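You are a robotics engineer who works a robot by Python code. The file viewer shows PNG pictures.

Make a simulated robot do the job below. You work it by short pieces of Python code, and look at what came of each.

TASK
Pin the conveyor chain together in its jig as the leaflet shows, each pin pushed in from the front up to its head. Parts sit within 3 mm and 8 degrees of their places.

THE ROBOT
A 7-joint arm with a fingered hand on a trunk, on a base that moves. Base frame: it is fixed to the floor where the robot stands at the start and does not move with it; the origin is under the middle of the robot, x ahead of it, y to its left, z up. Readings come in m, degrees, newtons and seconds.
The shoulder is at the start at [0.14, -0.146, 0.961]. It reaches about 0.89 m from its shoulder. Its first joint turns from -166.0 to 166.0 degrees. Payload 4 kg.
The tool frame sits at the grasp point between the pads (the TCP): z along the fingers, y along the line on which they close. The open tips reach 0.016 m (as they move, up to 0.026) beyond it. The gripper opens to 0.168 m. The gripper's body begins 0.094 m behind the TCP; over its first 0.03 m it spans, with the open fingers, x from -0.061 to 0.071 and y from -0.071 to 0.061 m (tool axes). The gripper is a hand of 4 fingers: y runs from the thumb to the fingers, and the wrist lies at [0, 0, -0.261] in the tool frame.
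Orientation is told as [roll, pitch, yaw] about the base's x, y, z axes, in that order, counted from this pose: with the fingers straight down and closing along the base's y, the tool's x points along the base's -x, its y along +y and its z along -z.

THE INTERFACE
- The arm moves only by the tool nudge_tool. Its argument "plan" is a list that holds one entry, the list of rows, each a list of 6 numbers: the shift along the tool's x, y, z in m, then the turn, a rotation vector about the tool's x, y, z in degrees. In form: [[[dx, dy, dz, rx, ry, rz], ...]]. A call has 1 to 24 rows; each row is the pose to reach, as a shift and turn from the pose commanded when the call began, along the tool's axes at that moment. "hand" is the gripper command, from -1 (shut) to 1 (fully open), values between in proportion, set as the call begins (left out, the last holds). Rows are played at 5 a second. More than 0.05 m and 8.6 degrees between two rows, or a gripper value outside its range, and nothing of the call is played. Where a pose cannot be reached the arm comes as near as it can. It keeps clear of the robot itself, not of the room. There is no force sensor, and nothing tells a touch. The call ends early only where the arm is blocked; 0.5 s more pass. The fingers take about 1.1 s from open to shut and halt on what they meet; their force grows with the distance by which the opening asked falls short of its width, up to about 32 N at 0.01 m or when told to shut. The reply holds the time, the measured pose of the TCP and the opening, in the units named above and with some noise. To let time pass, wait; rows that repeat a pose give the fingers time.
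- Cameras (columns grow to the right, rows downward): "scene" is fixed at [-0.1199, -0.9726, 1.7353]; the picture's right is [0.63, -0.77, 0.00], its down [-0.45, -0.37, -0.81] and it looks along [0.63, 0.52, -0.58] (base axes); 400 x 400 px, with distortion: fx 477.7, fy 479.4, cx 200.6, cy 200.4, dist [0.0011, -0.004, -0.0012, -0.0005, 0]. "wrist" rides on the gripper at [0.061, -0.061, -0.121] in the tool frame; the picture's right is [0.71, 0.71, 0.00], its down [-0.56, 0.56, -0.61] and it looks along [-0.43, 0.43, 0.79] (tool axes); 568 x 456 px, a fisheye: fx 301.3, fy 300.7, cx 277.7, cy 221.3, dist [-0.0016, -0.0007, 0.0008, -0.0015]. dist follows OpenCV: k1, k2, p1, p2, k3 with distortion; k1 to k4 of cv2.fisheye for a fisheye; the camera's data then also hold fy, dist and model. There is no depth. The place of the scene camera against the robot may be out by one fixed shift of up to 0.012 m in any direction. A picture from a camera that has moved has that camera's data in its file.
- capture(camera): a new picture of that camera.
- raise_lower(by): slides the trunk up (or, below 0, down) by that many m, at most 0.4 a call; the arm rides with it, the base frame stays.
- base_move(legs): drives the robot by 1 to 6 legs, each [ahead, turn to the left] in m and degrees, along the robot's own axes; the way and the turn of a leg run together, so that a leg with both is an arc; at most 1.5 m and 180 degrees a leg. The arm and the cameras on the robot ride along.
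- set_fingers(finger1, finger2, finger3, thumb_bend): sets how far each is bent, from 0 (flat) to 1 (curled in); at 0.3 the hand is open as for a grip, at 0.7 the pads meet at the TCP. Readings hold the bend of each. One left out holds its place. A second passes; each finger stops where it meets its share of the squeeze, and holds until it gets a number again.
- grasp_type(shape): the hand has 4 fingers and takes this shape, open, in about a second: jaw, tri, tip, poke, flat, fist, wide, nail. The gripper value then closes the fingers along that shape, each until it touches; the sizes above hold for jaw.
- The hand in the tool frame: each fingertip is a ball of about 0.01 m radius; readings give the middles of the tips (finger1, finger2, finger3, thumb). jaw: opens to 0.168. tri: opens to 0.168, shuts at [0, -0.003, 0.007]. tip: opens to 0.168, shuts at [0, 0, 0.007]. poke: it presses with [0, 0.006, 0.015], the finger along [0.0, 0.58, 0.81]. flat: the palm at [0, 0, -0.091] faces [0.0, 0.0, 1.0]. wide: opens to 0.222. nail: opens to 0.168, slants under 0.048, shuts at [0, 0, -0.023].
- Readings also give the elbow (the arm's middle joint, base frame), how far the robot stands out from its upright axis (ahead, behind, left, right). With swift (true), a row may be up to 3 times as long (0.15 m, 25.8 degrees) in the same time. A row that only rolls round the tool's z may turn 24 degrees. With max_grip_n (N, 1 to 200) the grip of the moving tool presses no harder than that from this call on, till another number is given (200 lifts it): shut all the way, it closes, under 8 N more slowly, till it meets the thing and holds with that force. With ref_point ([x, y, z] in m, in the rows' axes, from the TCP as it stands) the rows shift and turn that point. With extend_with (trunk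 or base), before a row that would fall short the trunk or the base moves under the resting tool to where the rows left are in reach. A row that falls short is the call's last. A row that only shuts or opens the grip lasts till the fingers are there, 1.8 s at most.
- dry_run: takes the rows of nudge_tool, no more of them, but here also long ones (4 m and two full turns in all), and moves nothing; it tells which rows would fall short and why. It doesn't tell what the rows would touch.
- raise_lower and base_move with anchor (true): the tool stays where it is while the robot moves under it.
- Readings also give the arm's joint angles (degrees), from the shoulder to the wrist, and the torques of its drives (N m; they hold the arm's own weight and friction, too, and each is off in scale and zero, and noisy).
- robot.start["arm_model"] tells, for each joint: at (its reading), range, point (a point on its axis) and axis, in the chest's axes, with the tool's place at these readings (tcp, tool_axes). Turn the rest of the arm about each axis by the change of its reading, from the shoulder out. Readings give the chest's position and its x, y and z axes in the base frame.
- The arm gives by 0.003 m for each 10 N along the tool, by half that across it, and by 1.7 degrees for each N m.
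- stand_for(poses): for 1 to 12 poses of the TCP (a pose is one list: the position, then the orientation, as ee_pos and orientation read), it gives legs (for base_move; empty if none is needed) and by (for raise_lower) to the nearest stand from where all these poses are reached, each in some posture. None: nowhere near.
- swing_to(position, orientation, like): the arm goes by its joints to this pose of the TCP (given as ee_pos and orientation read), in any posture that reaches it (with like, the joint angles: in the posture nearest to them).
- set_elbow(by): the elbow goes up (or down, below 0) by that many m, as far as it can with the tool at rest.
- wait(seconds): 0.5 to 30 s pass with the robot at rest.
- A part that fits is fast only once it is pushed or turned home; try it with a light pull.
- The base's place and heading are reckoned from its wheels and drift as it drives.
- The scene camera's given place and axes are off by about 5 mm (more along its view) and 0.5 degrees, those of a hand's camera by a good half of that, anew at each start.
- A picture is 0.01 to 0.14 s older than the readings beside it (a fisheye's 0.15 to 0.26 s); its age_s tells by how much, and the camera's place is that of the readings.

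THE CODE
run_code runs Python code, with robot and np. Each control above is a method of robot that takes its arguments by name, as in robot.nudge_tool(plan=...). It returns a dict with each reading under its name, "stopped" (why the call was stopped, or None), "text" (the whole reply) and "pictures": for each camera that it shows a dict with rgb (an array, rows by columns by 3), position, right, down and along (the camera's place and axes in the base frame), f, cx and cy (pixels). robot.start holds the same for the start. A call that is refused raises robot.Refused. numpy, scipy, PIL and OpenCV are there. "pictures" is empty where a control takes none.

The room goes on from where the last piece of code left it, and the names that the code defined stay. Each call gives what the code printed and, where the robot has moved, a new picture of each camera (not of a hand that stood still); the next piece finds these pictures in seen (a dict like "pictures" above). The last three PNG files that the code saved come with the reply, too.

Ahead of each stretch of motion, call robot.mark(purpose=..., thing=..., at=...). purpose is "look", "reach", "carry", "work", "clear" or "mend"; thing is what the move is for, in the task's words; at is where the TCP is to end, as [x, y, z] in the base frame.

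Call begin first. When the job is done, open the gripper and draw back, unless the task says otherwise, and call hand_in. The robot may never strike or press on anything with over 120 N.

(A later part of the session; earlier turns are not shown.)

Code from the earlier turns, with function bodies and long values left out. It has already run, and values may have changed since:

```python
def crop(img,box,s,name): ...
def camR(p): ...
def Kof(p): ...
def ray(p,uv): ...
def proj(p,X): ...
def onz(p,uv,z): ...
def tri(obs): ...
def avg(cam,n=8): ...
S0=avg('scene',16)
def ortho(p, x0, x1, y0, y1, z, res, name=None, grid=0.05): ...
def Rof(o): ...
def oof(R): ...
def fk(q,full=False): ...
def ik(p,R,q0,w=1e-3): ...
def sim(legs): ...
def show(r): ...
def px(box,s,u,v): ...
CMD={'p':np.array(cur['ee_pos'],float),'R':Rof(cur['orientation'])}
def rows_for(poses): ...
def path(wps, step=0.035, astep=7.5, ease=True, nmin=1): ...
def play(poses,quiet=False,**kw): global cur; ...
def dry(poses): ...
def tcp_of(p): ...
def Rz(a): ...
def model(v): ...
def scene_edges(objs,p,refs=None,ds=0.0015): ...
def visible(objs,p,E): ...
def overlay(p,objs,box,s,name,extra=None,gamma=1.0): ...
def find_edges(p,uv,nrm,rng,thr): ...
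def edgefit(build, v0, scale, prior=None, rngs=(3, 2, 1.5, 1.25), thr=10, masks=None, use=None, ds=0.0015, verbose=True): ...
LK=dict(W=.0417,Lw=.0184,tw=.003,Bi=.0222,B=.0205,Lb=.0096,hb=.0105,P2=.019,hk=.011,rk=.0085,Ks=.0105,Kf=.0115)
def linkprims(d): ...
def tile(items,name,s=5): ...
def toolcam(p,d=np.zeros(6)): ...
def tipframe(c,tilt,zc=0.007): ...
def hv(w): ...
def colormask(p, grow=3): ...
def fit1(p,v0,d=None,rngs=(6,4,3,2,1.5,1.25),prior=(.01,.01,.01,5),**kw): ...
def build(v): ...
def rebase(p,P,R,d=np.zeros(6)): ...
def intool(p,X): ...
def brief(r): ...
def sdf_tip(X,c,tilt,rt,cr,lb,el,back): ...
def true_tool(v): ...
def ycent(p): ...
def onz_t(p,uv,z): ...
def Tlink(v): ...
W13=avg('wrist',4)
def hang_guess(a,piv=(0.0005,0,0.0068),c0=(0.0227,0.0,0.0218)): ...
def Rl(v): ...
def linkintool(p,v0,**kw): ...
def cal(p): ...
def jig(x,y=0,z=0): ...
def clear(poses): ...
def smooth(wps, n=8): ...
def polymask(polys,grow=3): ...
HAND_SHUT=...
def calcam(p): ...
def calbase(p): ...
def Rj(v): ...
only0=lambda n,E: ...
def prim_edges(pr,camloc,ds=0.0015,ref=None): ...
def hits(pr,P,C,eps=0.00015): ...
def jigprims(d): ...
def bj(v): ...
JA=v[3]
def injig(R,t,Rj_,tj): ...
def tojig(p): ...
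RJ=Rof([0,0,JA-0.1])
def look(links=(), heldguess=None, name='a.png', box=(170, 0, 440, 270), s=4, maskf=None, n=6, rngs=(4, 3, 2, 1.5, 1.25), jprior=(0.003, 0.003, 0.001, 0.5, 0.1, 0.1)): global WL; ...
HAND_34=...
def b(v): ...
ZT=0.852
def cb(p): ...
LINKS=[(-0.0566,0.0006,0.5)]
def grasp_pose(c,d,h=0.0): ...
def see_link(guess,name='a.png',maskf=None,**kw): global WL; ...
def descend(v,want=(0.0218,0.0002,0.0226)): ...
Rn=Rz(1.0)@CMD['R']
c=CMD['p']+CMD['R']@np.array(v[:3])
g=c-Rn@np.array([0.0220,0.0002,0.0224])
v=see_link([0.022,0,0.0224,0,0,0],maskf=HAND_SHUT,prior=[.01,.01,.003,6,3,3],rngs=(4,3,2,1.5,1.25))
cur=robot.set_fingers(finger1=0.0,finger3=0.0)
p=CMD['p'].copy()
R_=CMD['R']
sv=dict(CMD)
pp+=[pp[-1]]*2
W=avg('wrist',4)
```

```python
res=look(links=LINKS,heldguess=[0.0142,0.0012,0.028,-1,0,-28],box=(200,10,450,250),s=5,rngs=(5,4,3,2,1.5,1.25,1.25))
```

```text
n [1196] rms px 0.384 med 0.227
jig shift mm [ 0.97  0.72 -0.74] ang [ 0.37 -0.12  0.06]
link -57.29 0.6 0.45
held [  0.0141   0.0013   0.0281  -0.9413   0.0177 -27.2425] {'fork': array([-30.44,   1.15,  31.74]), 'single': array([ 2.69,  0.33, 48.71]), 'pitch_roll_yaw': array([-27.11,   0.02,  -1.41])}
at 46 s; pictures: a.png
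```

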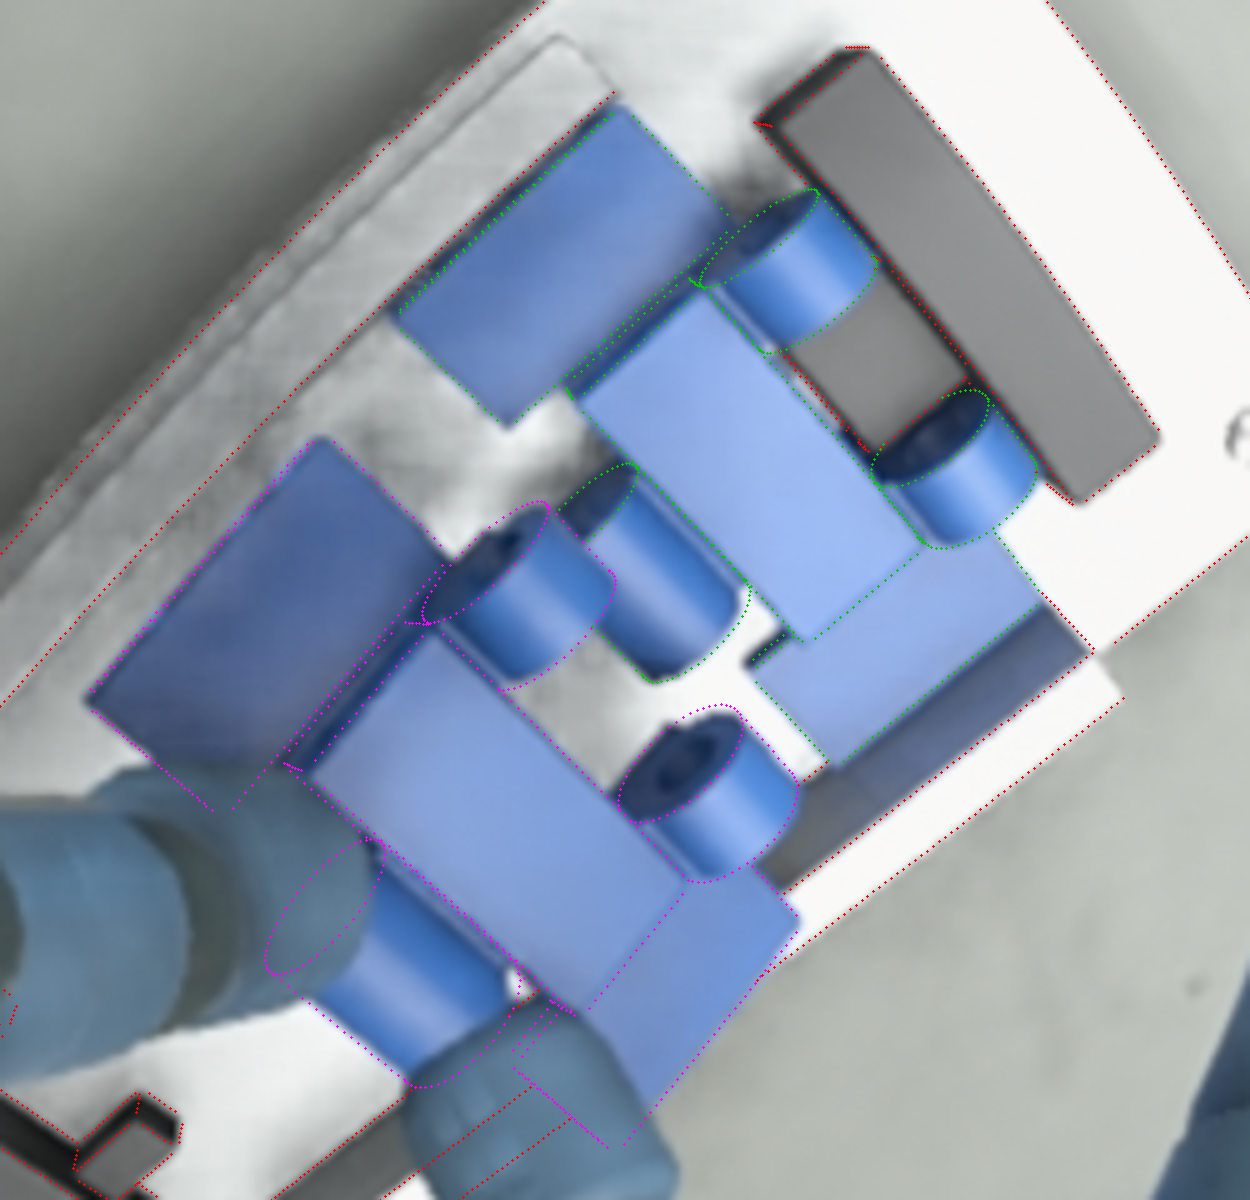

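```python
def dj(x,y,z): return Rz(JA)@np.array([x,y,z])*1e-3
Rn=Rz(1.4)@CMD['R'];p=CMD['p']+dj(-4.5,0.3,-5.5)
play([(p,Rn)]*3,quiet=True);brief(cur)
res=look(links=LINKS,heldguess=res['held']+[-0.0003,0,0,0,0,-1],box=(200,10,450,250),s=5,rngs=(4,3,2,1.5,1.25,1.25))
```

```text
z 0.9247 cmd 0.9247 tau [-6.72, -4.61, -0.03, 0.15] tips [-0.0003, 0.0172, 0.0056] [0.0003, -0.015, 0.0057] w 0.1135
n [1167] rms px 0.394 med 0.243
jig shift mm [ 1.22 -0.02 -0.49] ang [0.18 0.06 0.13]
link -57.28 0.82 0.82
held [  0.0147   0.0013   0.0286  -0.6538   0.0098 -22.0245] {'fork': array([-35.94,   1.15,  27.27]), 'single': array([-1.43,  1.39, 41.26]), 'pitch_roll_yaw': array([-22.06,   0.12,   0.46])}
at 46 s; pictures: scene, wrist, a.png
```

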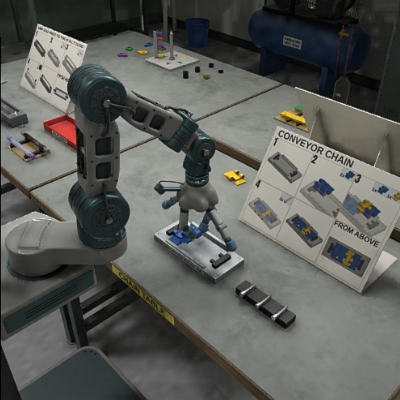

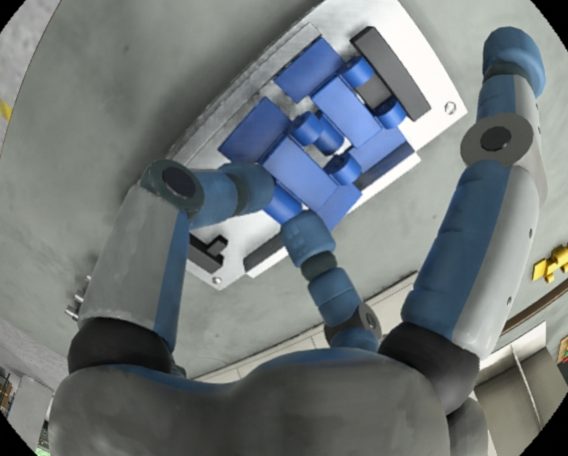

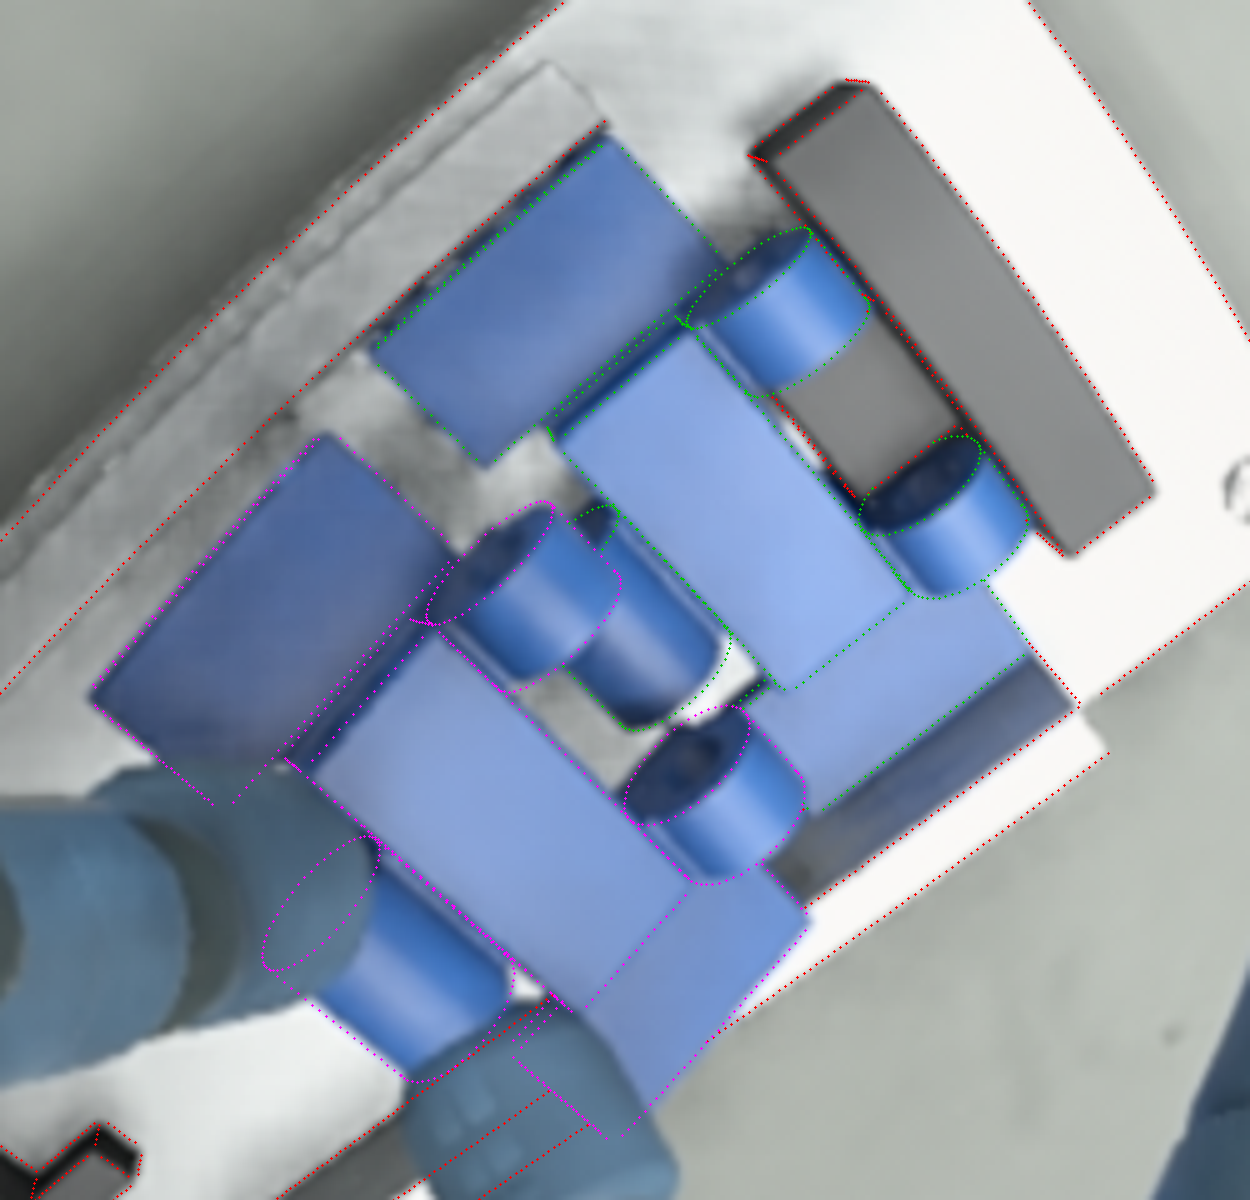

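```python
LINKS=res['links'];Rn=Rz(-0.3)@CMD['R'];p=CMD['p'].copy()
play([(p+dj(0,-0.7,-0.5),Rn),(p+dj(-0.5,-0.8,-3),Rn),(p+dj(-1,-0.8,-5.5),Rn),(p+dj(-1,-0.8,-5.5),Rn),(p+dj(-1,-0.8,-5.5),Rn)],quiet=True);brief(cur)
res=look(links=LINKS,heldguess=hang_guess(23,c0=(0.0225,0.0013,0.0205)),box=(200,10,450,250),s=5,rngs=(5,4,3,2,1.5,1.25,1.25))
```

```text
z 0.9193 cmd 0.9192 tau [-6.74, -4.35, 0.08, 0.12] tips [-0.0003, 0.0172, 0.0056] [0.0003, -0.015, 0.0057] w 0.1135
n [1183] rms px 0.404 med 0.231
jig shift mm [ 0.25  0.38 -0.23] ang [0.   0.01 0.14]
link -57.24 0.9 0.89
held [  0.0144   0.0018   0.0298  -0.5231  -0.6593 -21.0083] {'fork': array([-35.64,   0.39,  20.74]), 'single': array([-0.88,  0.49, 34.09]), 'pitch_roll_yaw': array([-21.01,   0.8 ,   0.47])}
at 47 s; pictures: scene, wrist, a.png
```

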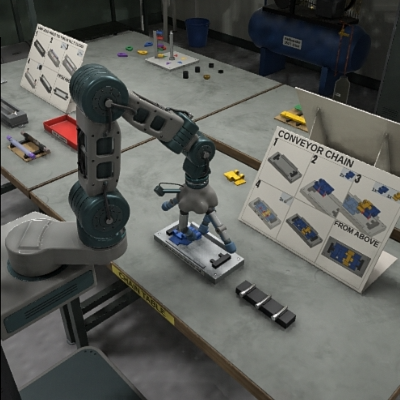

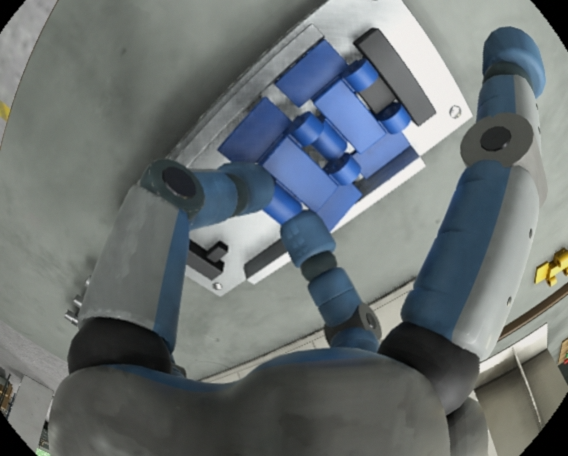

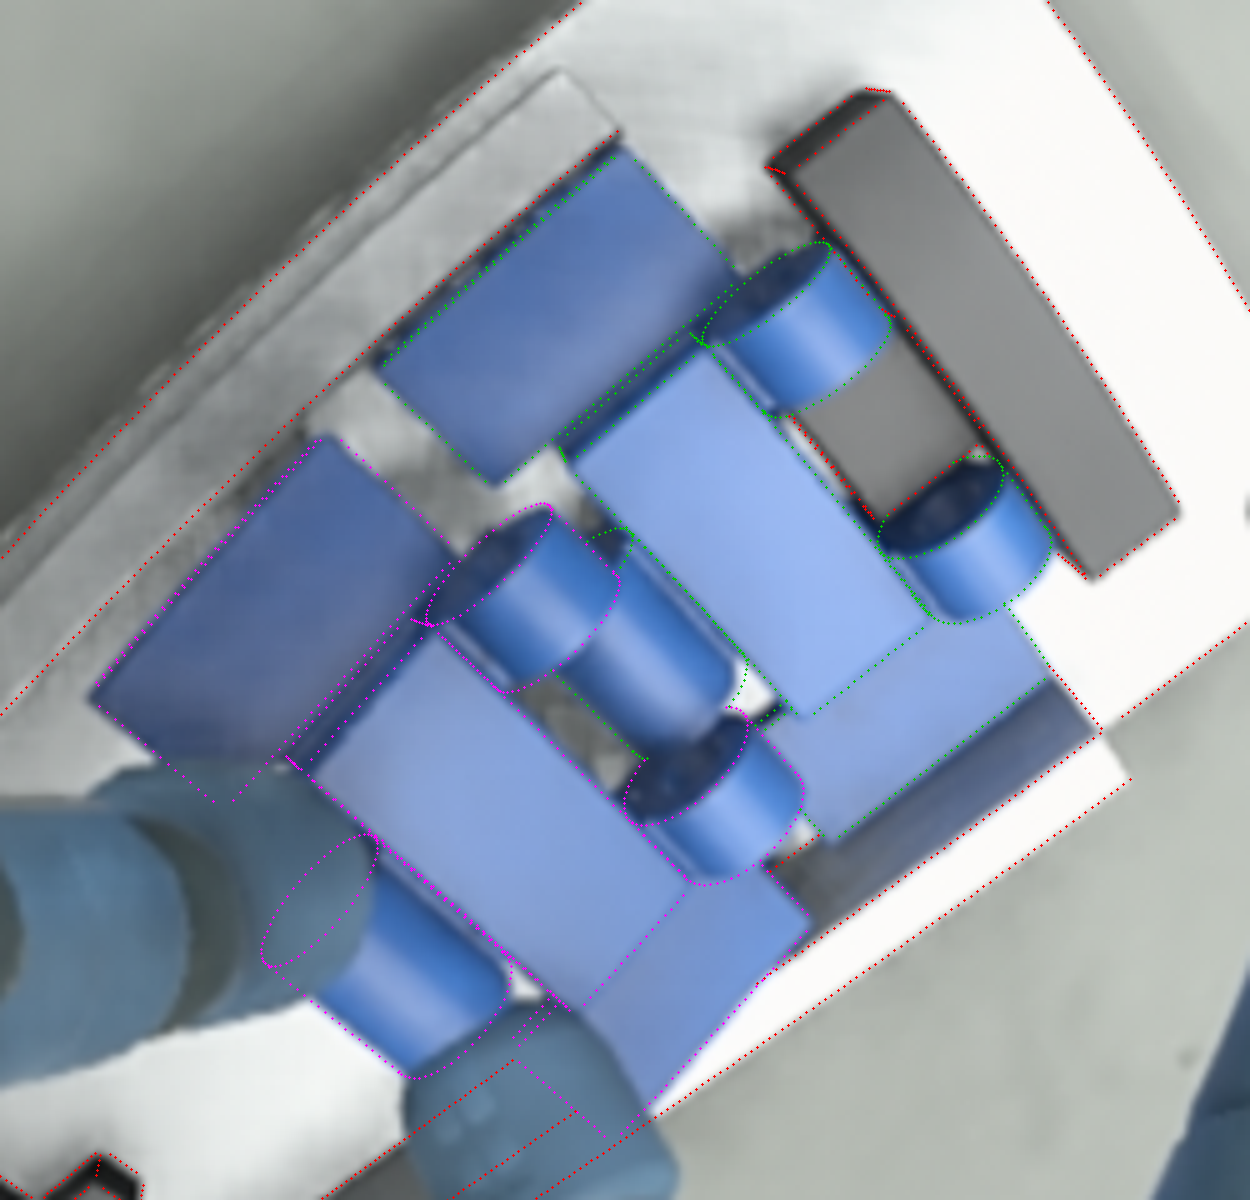

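```python
LINKS=res['links'];t=tojig(CMD['p'])*1e3;print(t);Rn=CMD['R'];y0=t[1]+0.1
rows=[(-1.2,43.5),(-1.7,37.5),(0.5,30.5),(2.2,24.5),(2.8,21.3),(2.8,21.3),(2.8,21.3)]
play([(jig(x*1e-3,y0*1e-3,z*1e-3),Rn) for x,z in rows],quiet=True);brief(cur)
res=look(links=LINKS,heldguess=hang_guess(0,c0=(0.0225,0.0013,0.021)),box=(200,10,470,270),s=4,rngs=(5,4,3,2,1.5,1.25,1.25))
```

```text
[-0.5 -0.5 49. ]
z 0.893 cmd 0.8915 tau [-6.91, -3.85, 0.06, -0.01] tips [-0.0003, 0.0172, 0.0056] [0.0003, -0.015, 0.0057] w 0.1135
n [1077] rms px 0.415 med 0.209
jig shift mm [ 0.46  0.36 -0.69] ang [0.05 0.07 0.28]
link -58.14 0.9 0.41
held [0.0225 0.0019 0.0209 0.5761 0.3165 2.0677] {'fork': array([-38.46,   0.29,  10.26]), 'single': array([-1.26,  1.28,  8.94]), 'pitch_roll_yaw': array([ 2.02, -0.03,  1.53])}
at 49 s; pictures: scene, wrist, a.png
```

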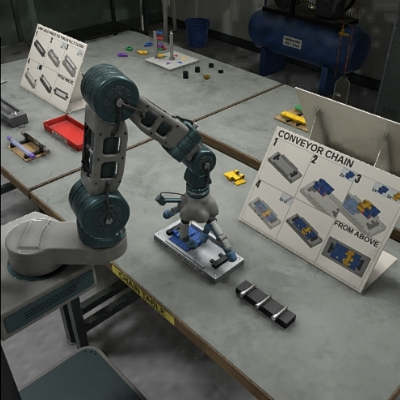

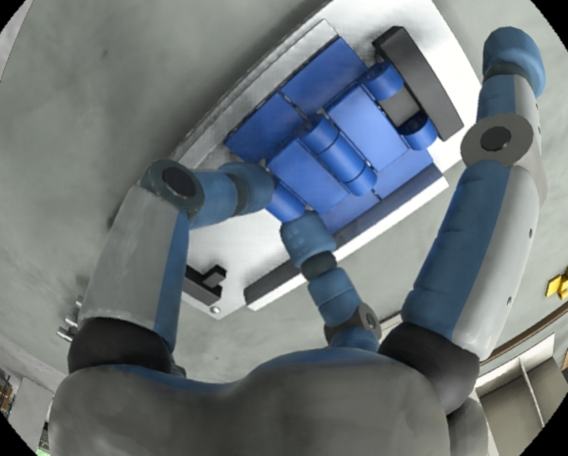

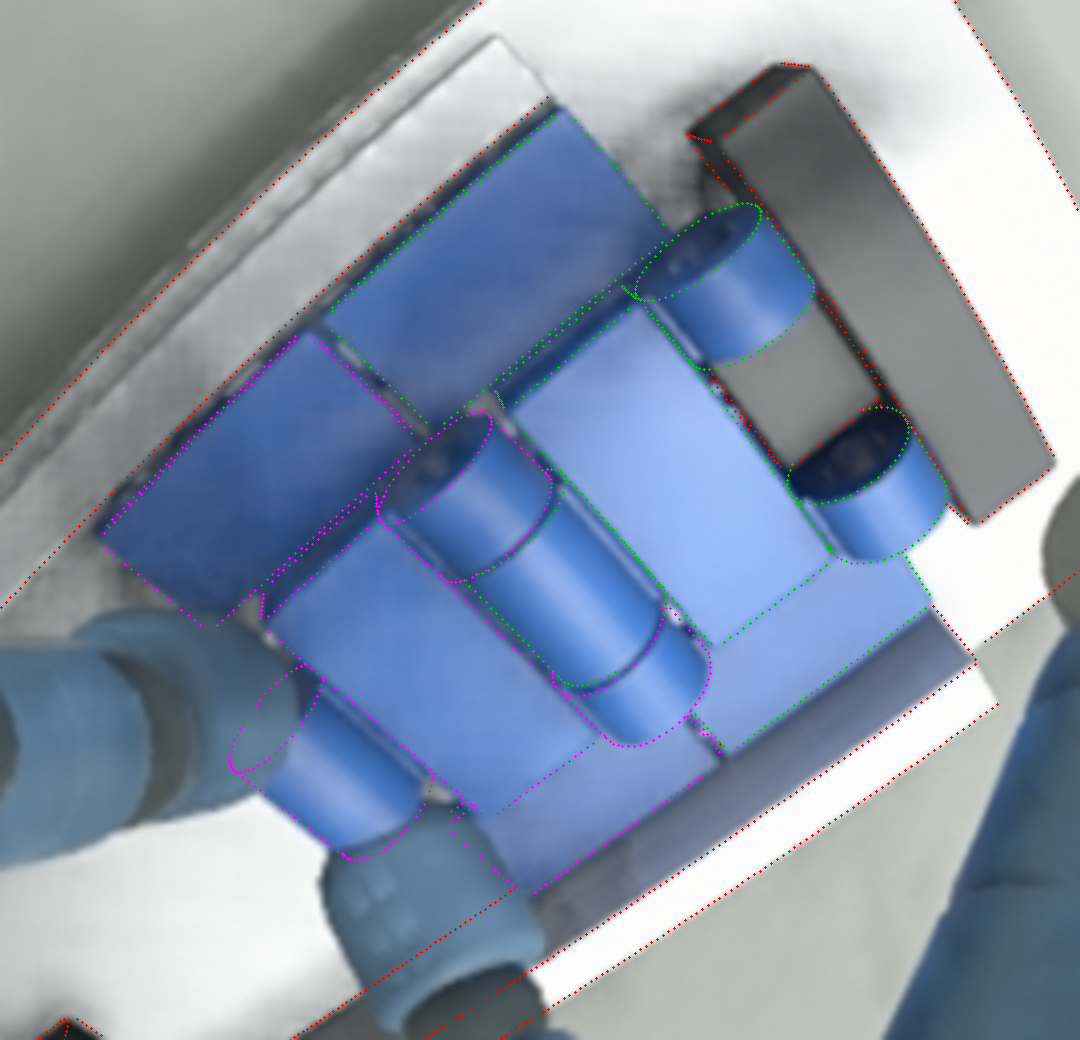

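```python
LINKS=res['links'];Rn=Rz(-1.1)@CMD['R'];p=CMD['p']+dj(-0.4,-0.6,0.4)
play([(p,Rn)],quiet=True)
robot.mark(purpose='clear',thing='second blue link',at=(p+[0,0,0.04]).round(4).tolist())
play([(p,Rn)]*2+[(p+[0,0,z],Rn) for z in (0.006,0.02,0.034,0.038,0.038,0.038)],hand=hv(0.034),quiet=True);brief(cur)
res=look(links=LINKS+[(-0.0203,0.0006,0.4)],maskf=HAND_34,box=(200,0,450,250),s=5)
q=cb(W13);vY=fit1(q,[1.01,-0.197,ZT,162],prior=(.02,.02,.0005,10),rngs=(8,6,4,3,2,1.5));print(vY)
u=proj(q,vY[:3])[0].astype(int);overlay(q,[(Rz(vY[3]),vY[:3],linkprims(LK))],(u[0]-60,u[1]-60,u[0]+60,u[1]+60),6,'b.png')
```

```text
z 0.9306 cmd 0.9299 tau [-6.07, -4.89, 0.07, 0.07] tips [0.0002, 0.0277, 0.0059] [-0.0005, -0.0276, 0.0052] w 0.0363
n [1330] rms px 0.371 med 0.198
jig shift mm [ 0.58  0.61 -0.83] ang [-0.11 -0.03 -0.07]
link -58.14 0.84 0.02
link -19.81 0.75 -0.44
n [287] rms px 0.669 med 0.408
[  1.0176  -0.1944   0.8488 161.0268]
at 52 s; pictures: scene, wrist, a.png, b.png
```

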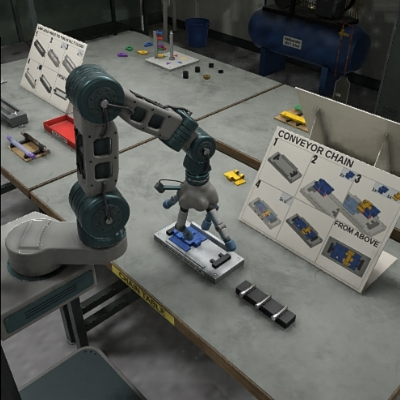

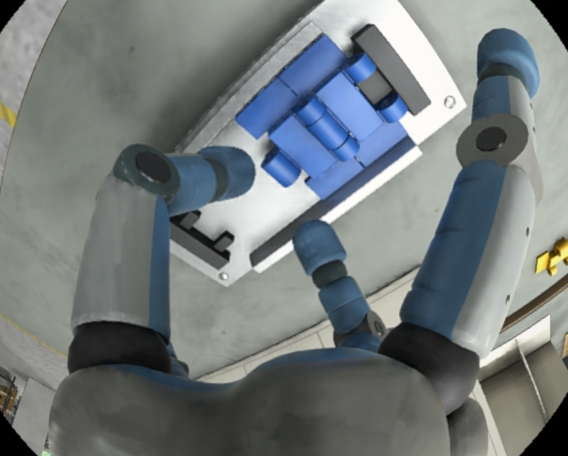

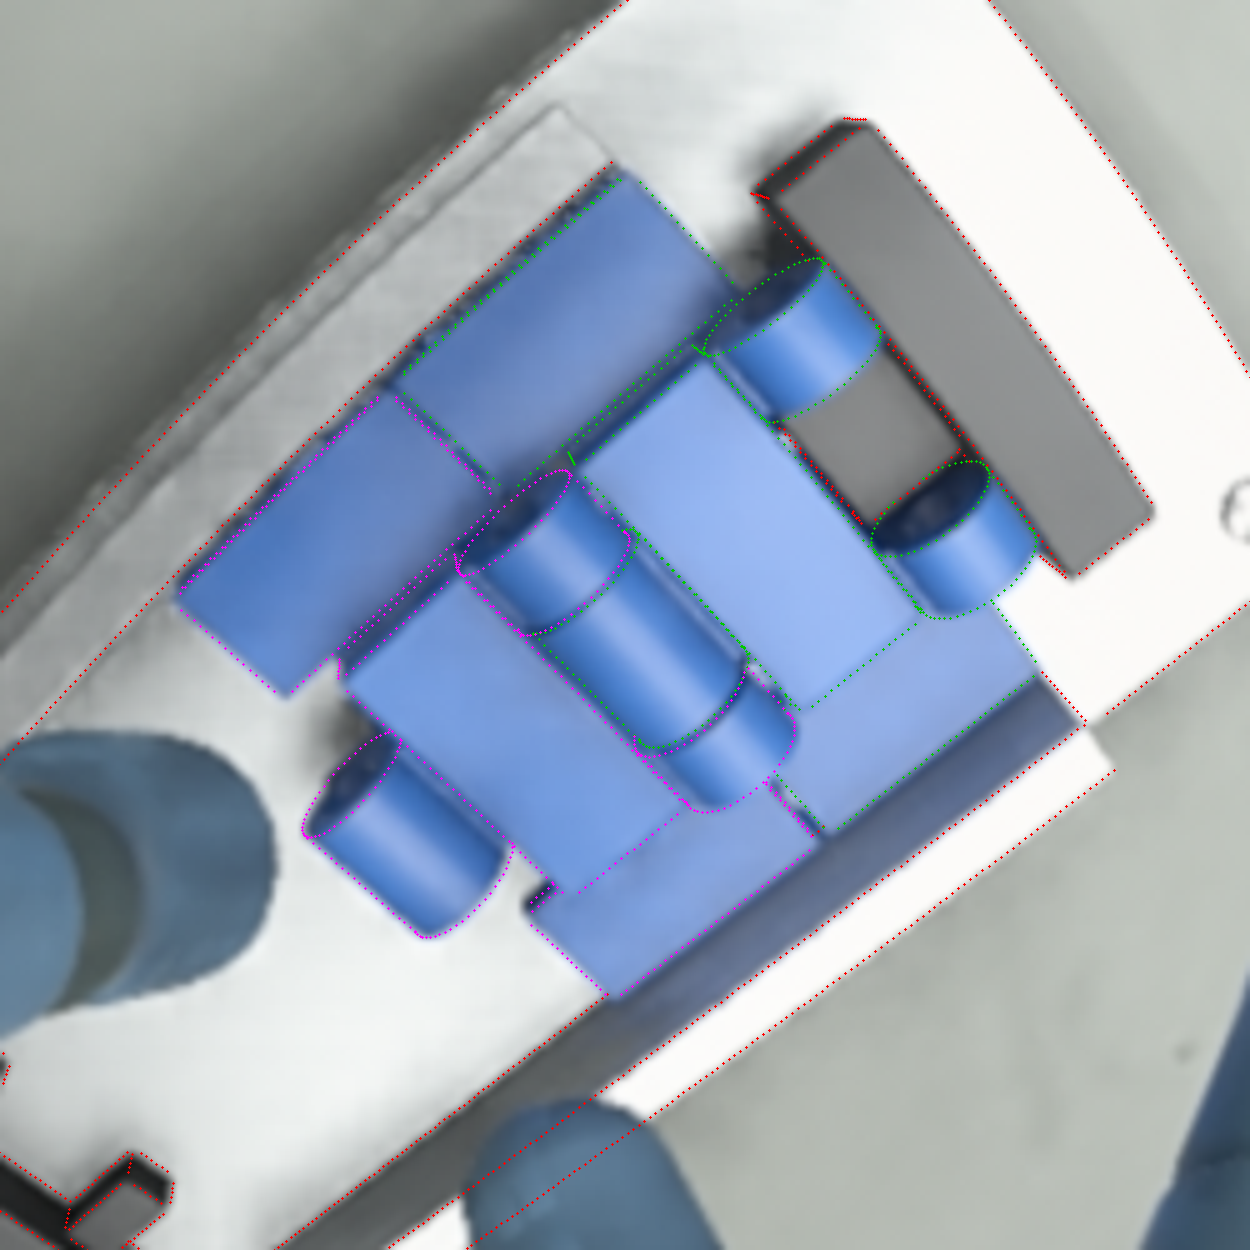

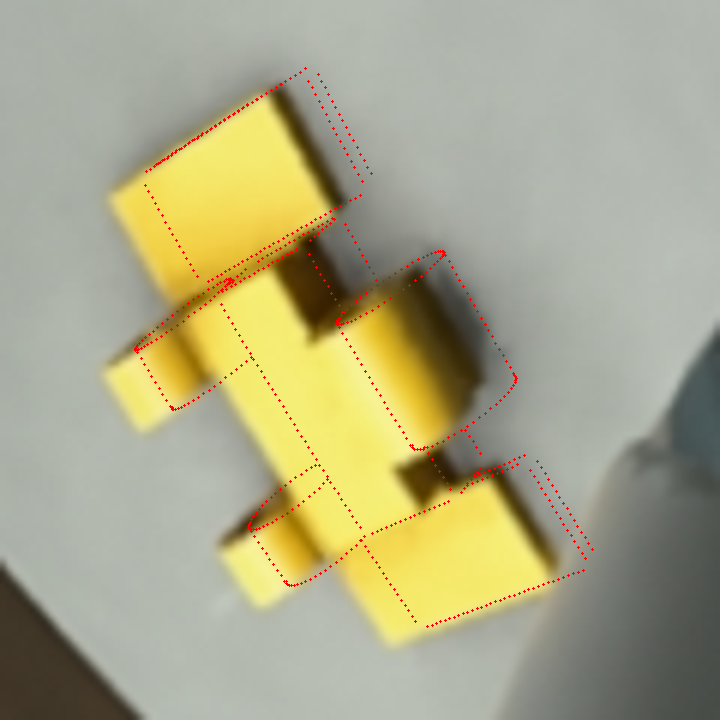

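```python
LINKS=res['links']
q=cb(W13);vY=fit1(q,[1.023,-0.197,ZT,161],prior=(.02,.02,.0005,10),rngs=(8,6,4,3,2,1.5));print(vY)
print('things beyond',onz(S0,[(275,119),(305,131),(296,90),(297,132)],0.853))
g,Rg=grasp_pose(vY,vY[3]-360,0.028)
pp=path(smooth([([0.665,-0.30,0.965],Rof([0,0,-103])),([0.76,-0.16,0.975],Rof([0,0,-150])),(g+[-0.03,0.015,0.05],Rof([0,0,-194])),(g,Rg)]),step=0.04,astep=7.5);pp+=[pp[-1]]*2
print(len(pp),clear(pp),g);dry(pp)
```

```text
n [405] rms px 0.522 med 0.26
[  1.0237  -0.1965   0.8506 161.0733]
things beyond [[ 1.486  -0.0616  0.853 ]
 [ 1.4696 -0.212   0.853 ]
 [ 1.8101  0.0257  0.853 ]
 [ 1.4419 -0.1916  0.853 ]]
19 0.082 [ 1.0034 -0.1895  0.9018]
every row is in reach
fingertips at the last pose, as now bent (base frame): [[1.121, -0.23, 0.915], [0.995, -0.215, 0.896], [0.886, -0.149, 0.915], [1.013, -0.164, 0.896]]
at 52 s; pictures: scene, wrist
```

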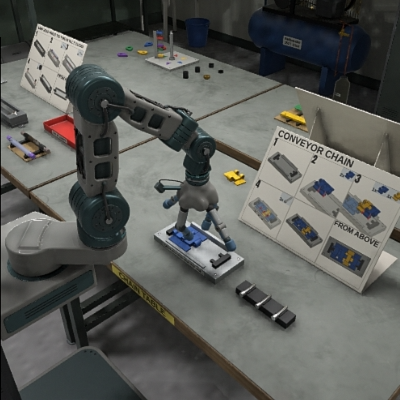

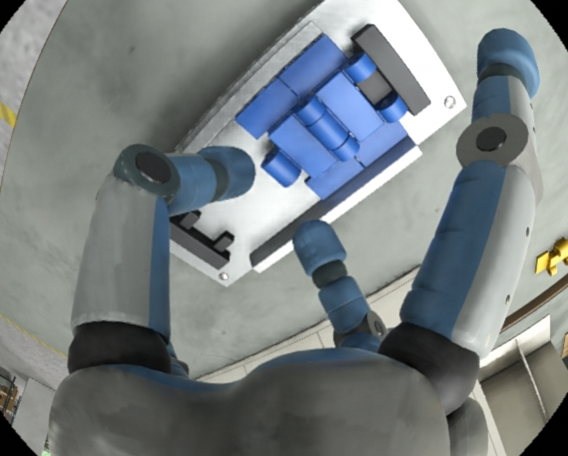

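```python
robot.mark(purpose='reach',thing='yellow link',at=(g-[0,0,0.028]).round(4).tolist())
play(pp,hand=hv(0.038))
v=see_link([0.0215,0,0.051,0,0,0])
```

```text
{'stopped': None, 'clock': 55.9, 'ee_pos': [1.0027, -0.1906, 0.9018], 'orientation': [0.1, 0.0, 160.9], 'grip_width': 0.0394, 'bend': [0.05, 0.61, 0.04, 0.6], 'fingertips': [[0.1236, -0.0004, -0.0127], [-0.0003, 0.0286, 0.0063], [-0.1251, -0.0001, -0.013], [-0.0005, -0.0291, 0.006]], 'joint angles': [1.0, -2.1, 59.7, 45.4, 0.0, 74.8, 103.1], 'joint torques': [0.28, 0.15, -18.27, -5.74, 0.15, -0.05, 0.03], 'robot x, y, heading': [0.2514, -0.1009, -7.2], 'chest position': [0.2514, -0.1034, 1.1], 'trunk travel left (down, up)': [-0.585, 0.005]}
cmd [ 1.0034 -0.1895  0.9018] [  0.     0.   161.07] err mm [-0.7 -1.1  0. ]
n [380] rms px 0.437 med 0.261
link in tool [ 0.0207 -0.0018  0.05    0.3425 -0.1612  0.2918]
at 56 s; pictures: scene, wrist, a.png
```

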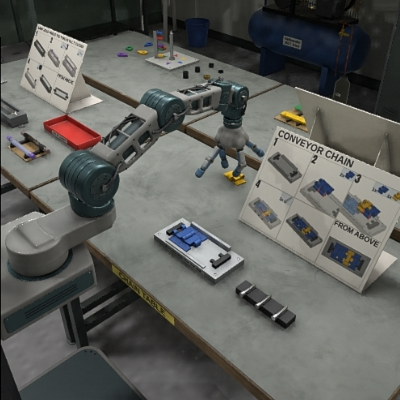

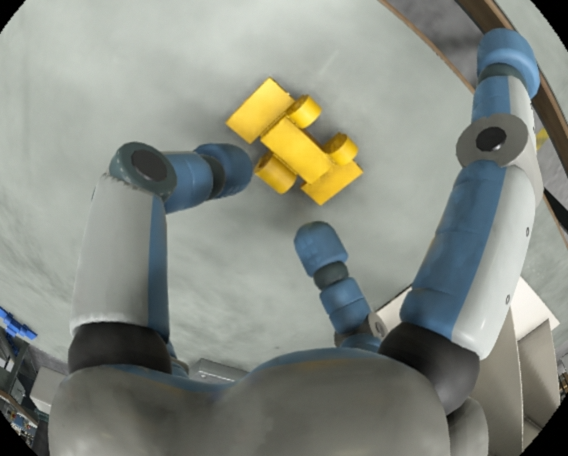

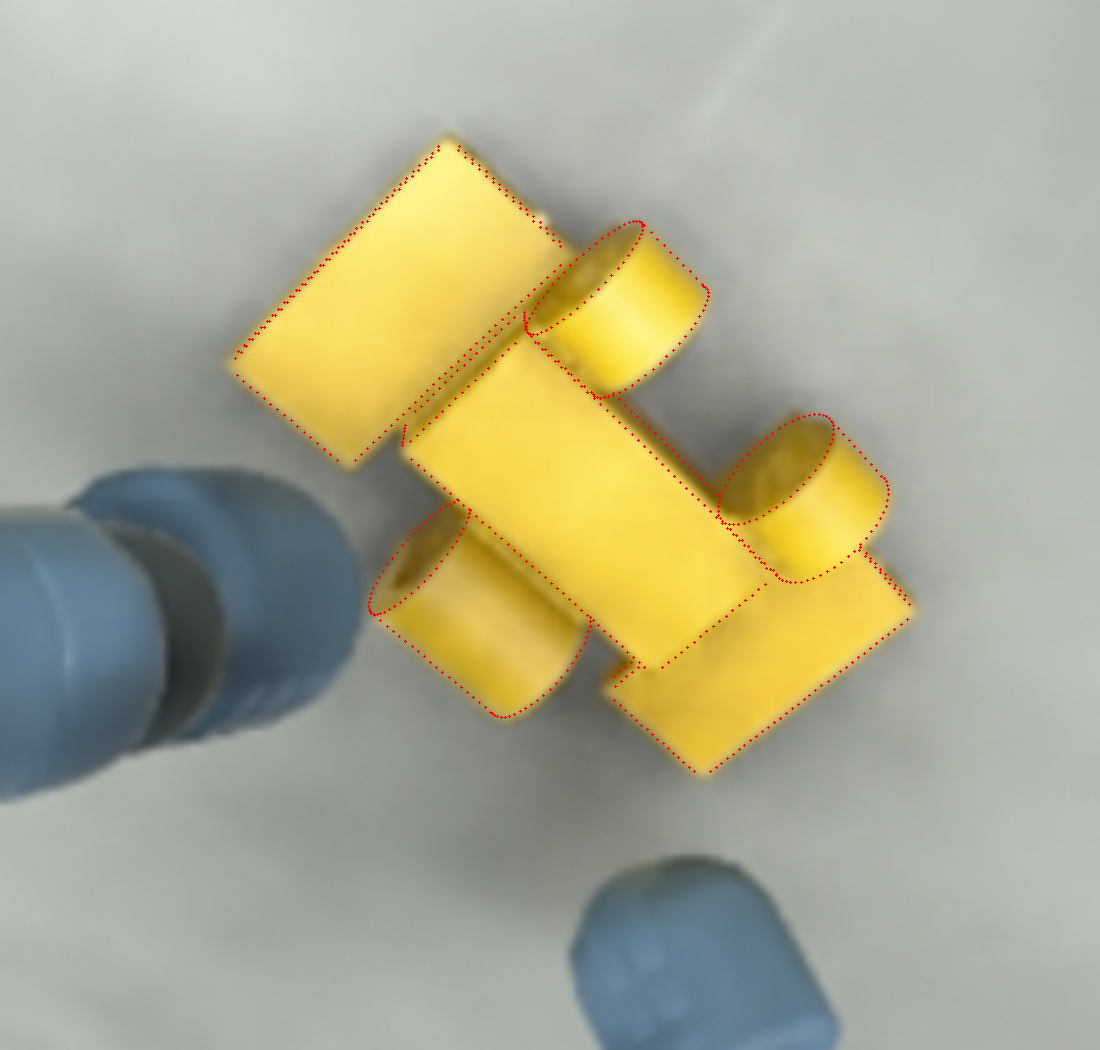

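```python
descend(v,want=(0.0218,0.0002,0.0231));brief(cur)
play([(CMD['p'],CMD['R'])]*2,hand=-1,quiet=True);brief(cur);print(cur['bend'])
v=see_link([0.022,0,0.0224,0,0,0],maskf=HAND_SHUT,prior=[.01,.01,.003,6,3,3],rngs=(4,3,2,1.5,1.25))
```

```text
grasp [ 1.003  -0.1874  0.8749]
z 0.875 cmd 0.8749 tau [-18.32, -5.72, 0.02, -0.07] tips [-0.0003, 0.0286, 0.0063] [-0.0005, -0.0291, 0.006] w 0.0394
z 0.8752 cmd 0.8749 tau [-17.84, -5.91, 0.1, 0.01] tips [-0.0009, 0.0168, 0.0054] [0.0008, -0.0152, 0.0048] w 0.0186
[0.18, 0.67, 0.18, 0.66]
n [295] rms px 0.485 med 0.339
link in tool [ 0.0206  0.0003  0.022  -0.139   2.4356  0.4115]
at 59 s; pictures: scene, wrist, a.png
```

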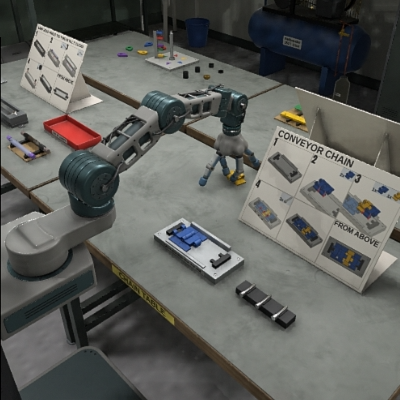

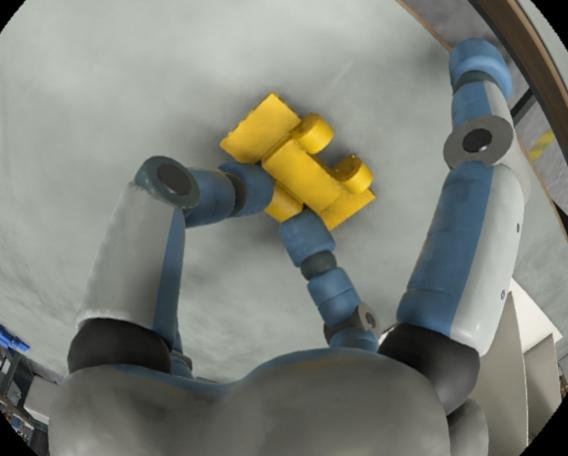

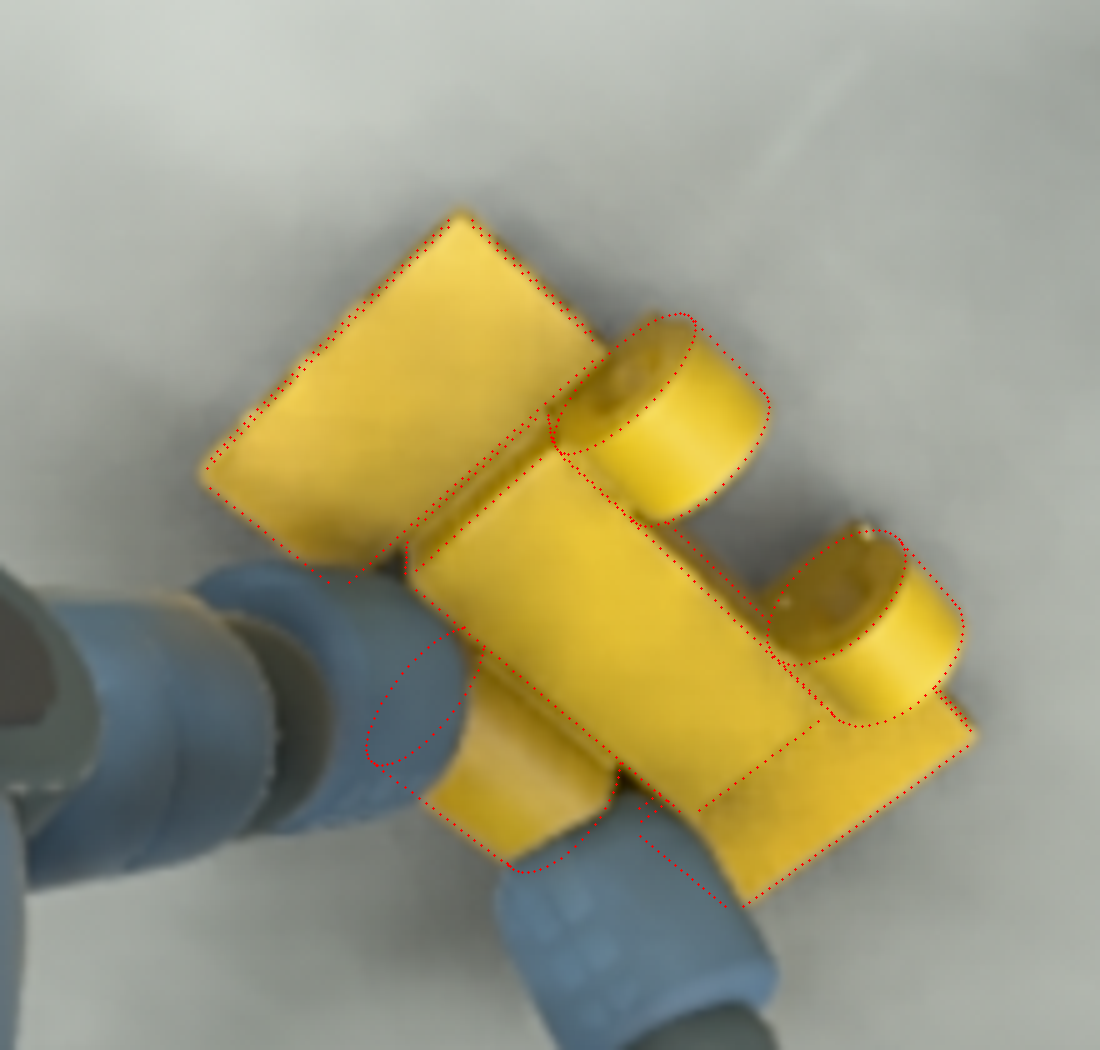

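```python
robot.mark(purpose='carry',thing='yellow link',at=jig(0.038,0,0.0222).round(4).tolist())
p=CMD['p'].copy();R_=CMD['R']
pp=[(p+[0,0,0.005],R_),(p+[-0.001,0,0.016],R_),(p+[-0.006,0.001,0.034],R_)]
sv=dict(CMD);CMD['p']=pp[-1][0]
pp+=path(smooth([(p+[-0.05,0.025,0.09],Rz(6)@R_),([0.73,-0.17,0.975],Rof([0,0,-140])),(jig(0.02,0,0.10),Rof([0,0,-101])),(jig(0.038,0.0005,0.058),RJ)]),step=0.04,astep=7.5);pp+=[pp[-1]]*2
CMD.update(sv)
print(len(pp),clear(pp))
assert len(pp)<=24 and clear(pp)>0.04
cur=robot.set_fingers(finger1=0.0,finger3=0.0)
play(pp)
W=avg('wrist',4)
for a in (10,18,26,34):
    v3,(q,o)=linkintool(W,hang_guess(a,c0=(0.0206,0.0003,0.022)),rngs=(5,3,2,1.5));print(a,v3)
```

```text
22 0.084
{'stopped': None, 'clock': 64.8, 'ee_pos': [0.6482, -0.3708, 0.9283], 'orientation': [-0.1, 0.2, -97.7], 'grip_width': 0.1135, 'bend': [0.01, 0.67, 0.0, 0.66], 'fingertips': [[0.1259, -0.0002, -0.0141], [0.0002, 0.0158, 0.006], [-0.1256, -0.0003, -0.0155], [0.0004, -0.0158, 0.0057]], 'joint angles': [48.7, -28.9, 1.5, 132.3, -0.2, 46.3, -19.2], 'joint torques': [-0.51, 0.09, -7.5, -4.52, 0.16, 0.06, 0.11], 'robot x, y, heading': [0.2514, -0.1009, -7.2], 'chest position': [0.2513, -0.1035, 1.1], 'trunk travel left (down, up)': [-0.585, 0.005]}
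cmd [ 0.6485 -0.3709  0.9282] [  0.     0.   -97.44] err mm [-0.3  0.1  0.1]
n [170] rms px 0.581 med 0.332
10 [ 0.0181 -0.0021  0.0222 -2.8794  4.9989 -6.6819]
n [316] rms px 0.52 med 0.349
18 [  0.0125   0.0002   0.0298   0.2328  -0.264  -22.7772]
n [314] rms px 0.522 med 0.367
26 [  0.0125   0.0002   0.0298   0.2133  -0.2516 -22.7714]
n [320] rms px 0.547 med 0.387
34 [  0.0125   0.0001   0.0296   0.1408  -0.2319 -22.995 ]
at 65 s; pictures: scene, wrist
```

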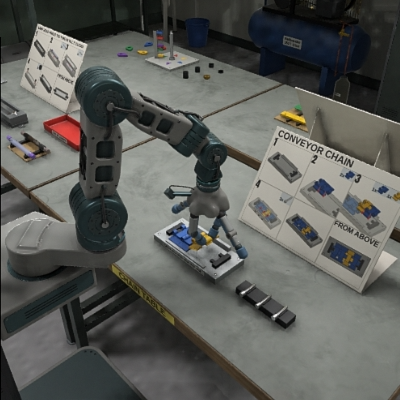

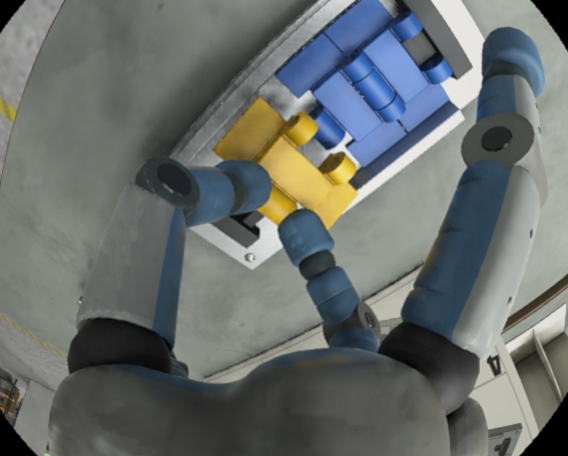

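```python
res=look(links=LINKS,heldguess=[0.0125,0.0002,0.0298,0.2,-0.25,-22.8],box=(200,0,480,260),s=4,rngs=(5,4,3,2,1.5,1.25,1.25))
```

```text
n [1366] rms px 0.389 med 0.222
jig shift mm [-0.25  0.49 -0.65] ang [ 0.35 -0.18 -0.18]
link -58.79 0.87 0.01
link -20.56 0.74 -0.44
held [  0.0125   0.0002   0.0299   0.253   -0.2466 -22.4037] {'fork': array([ 5.4 ,  0.24, 29.5 ]), 'single': array([39.86,  0.11, 43.6 ]), 'pitch_roll_yaw': array([-22.25,   0.05,  -0.2 ])}
at 65 s; pictures: a.png
```

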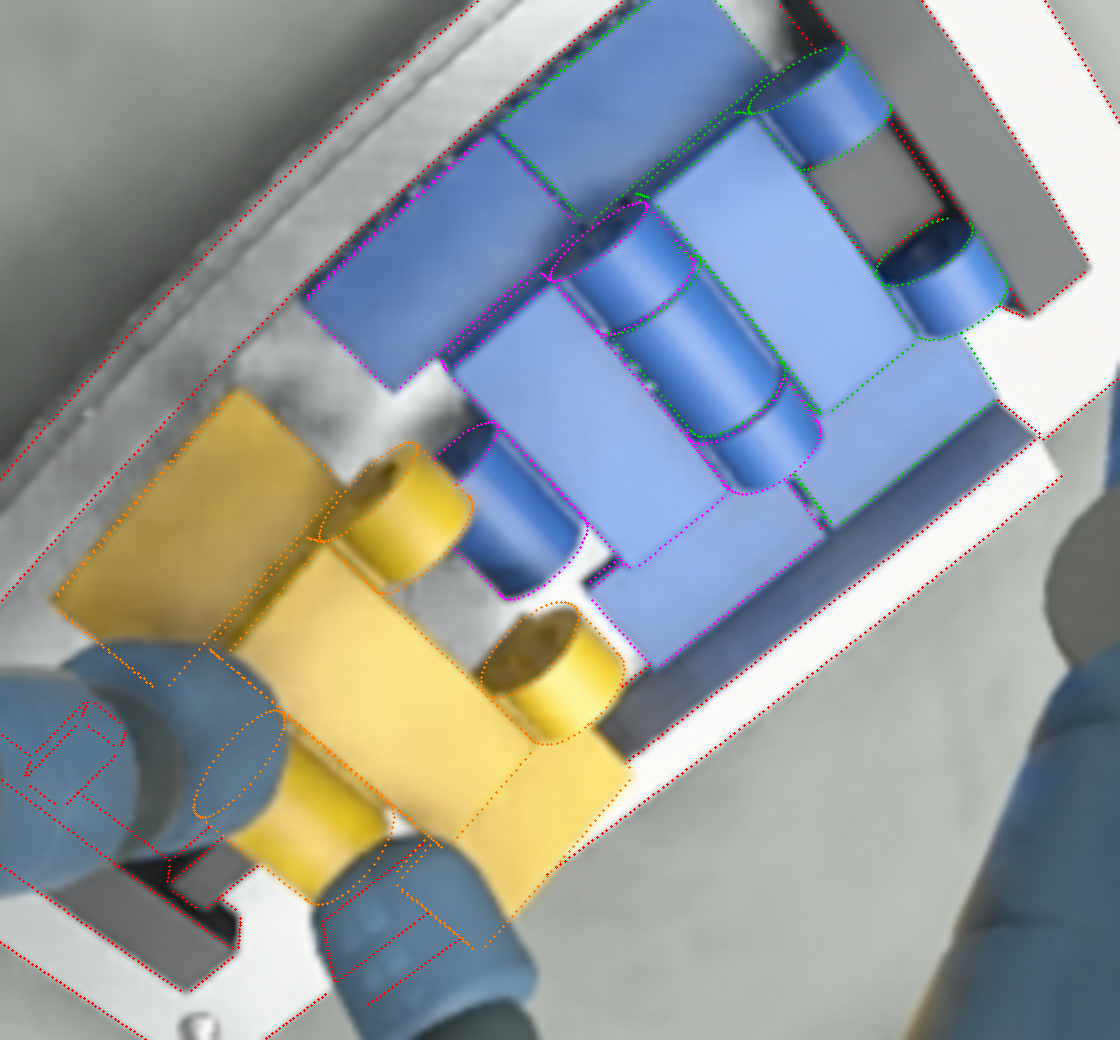

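```python
LINKS=res['links'];Rn=CMD['R'];p=CMD['p'].copy()
play([(p+dj(-3,0,-3.5),Rn),(p+dj(-4.5,0,-7.5),Rn)]+[(p+dj(-5,0,-10.5),Rn)]*3,quiet=True);brief(cur)
res=look(links=LINKS,heldguess=res['held'],box=(200,0,480,260),s=4,rngs=(5,4,3,2,1.5,1.25,1.25))
```

```text
z 0.9181 cmd 0.9177 tau [-7.48, -4.52, 0.02, 0.09] tips [0.0002, 0.0158, 0.006] [0.0004, -0.0158, 0.0057] w 0.1135
n [1429] rms px 0.375 med 0.231
jig shift mm [ 0.8   0.29 -0.72] ang [ 0.4  -0.01 -0.05]
link -58.77 0.87 0.09
link -20.6 0.96 -0.16
held [  0.0121   0.0003   0.0303   0.2007  -0.5683 -23.5676] {'fork': array([-0.37,  0.54, 18.27]), 'single': array([33.76,  0.23, 33.16]), 'pitch_roll_yaw': array([-23.57,   0.52,  -0.3 ])}
at 66 s; pictures: scene, wrist, a.png
```

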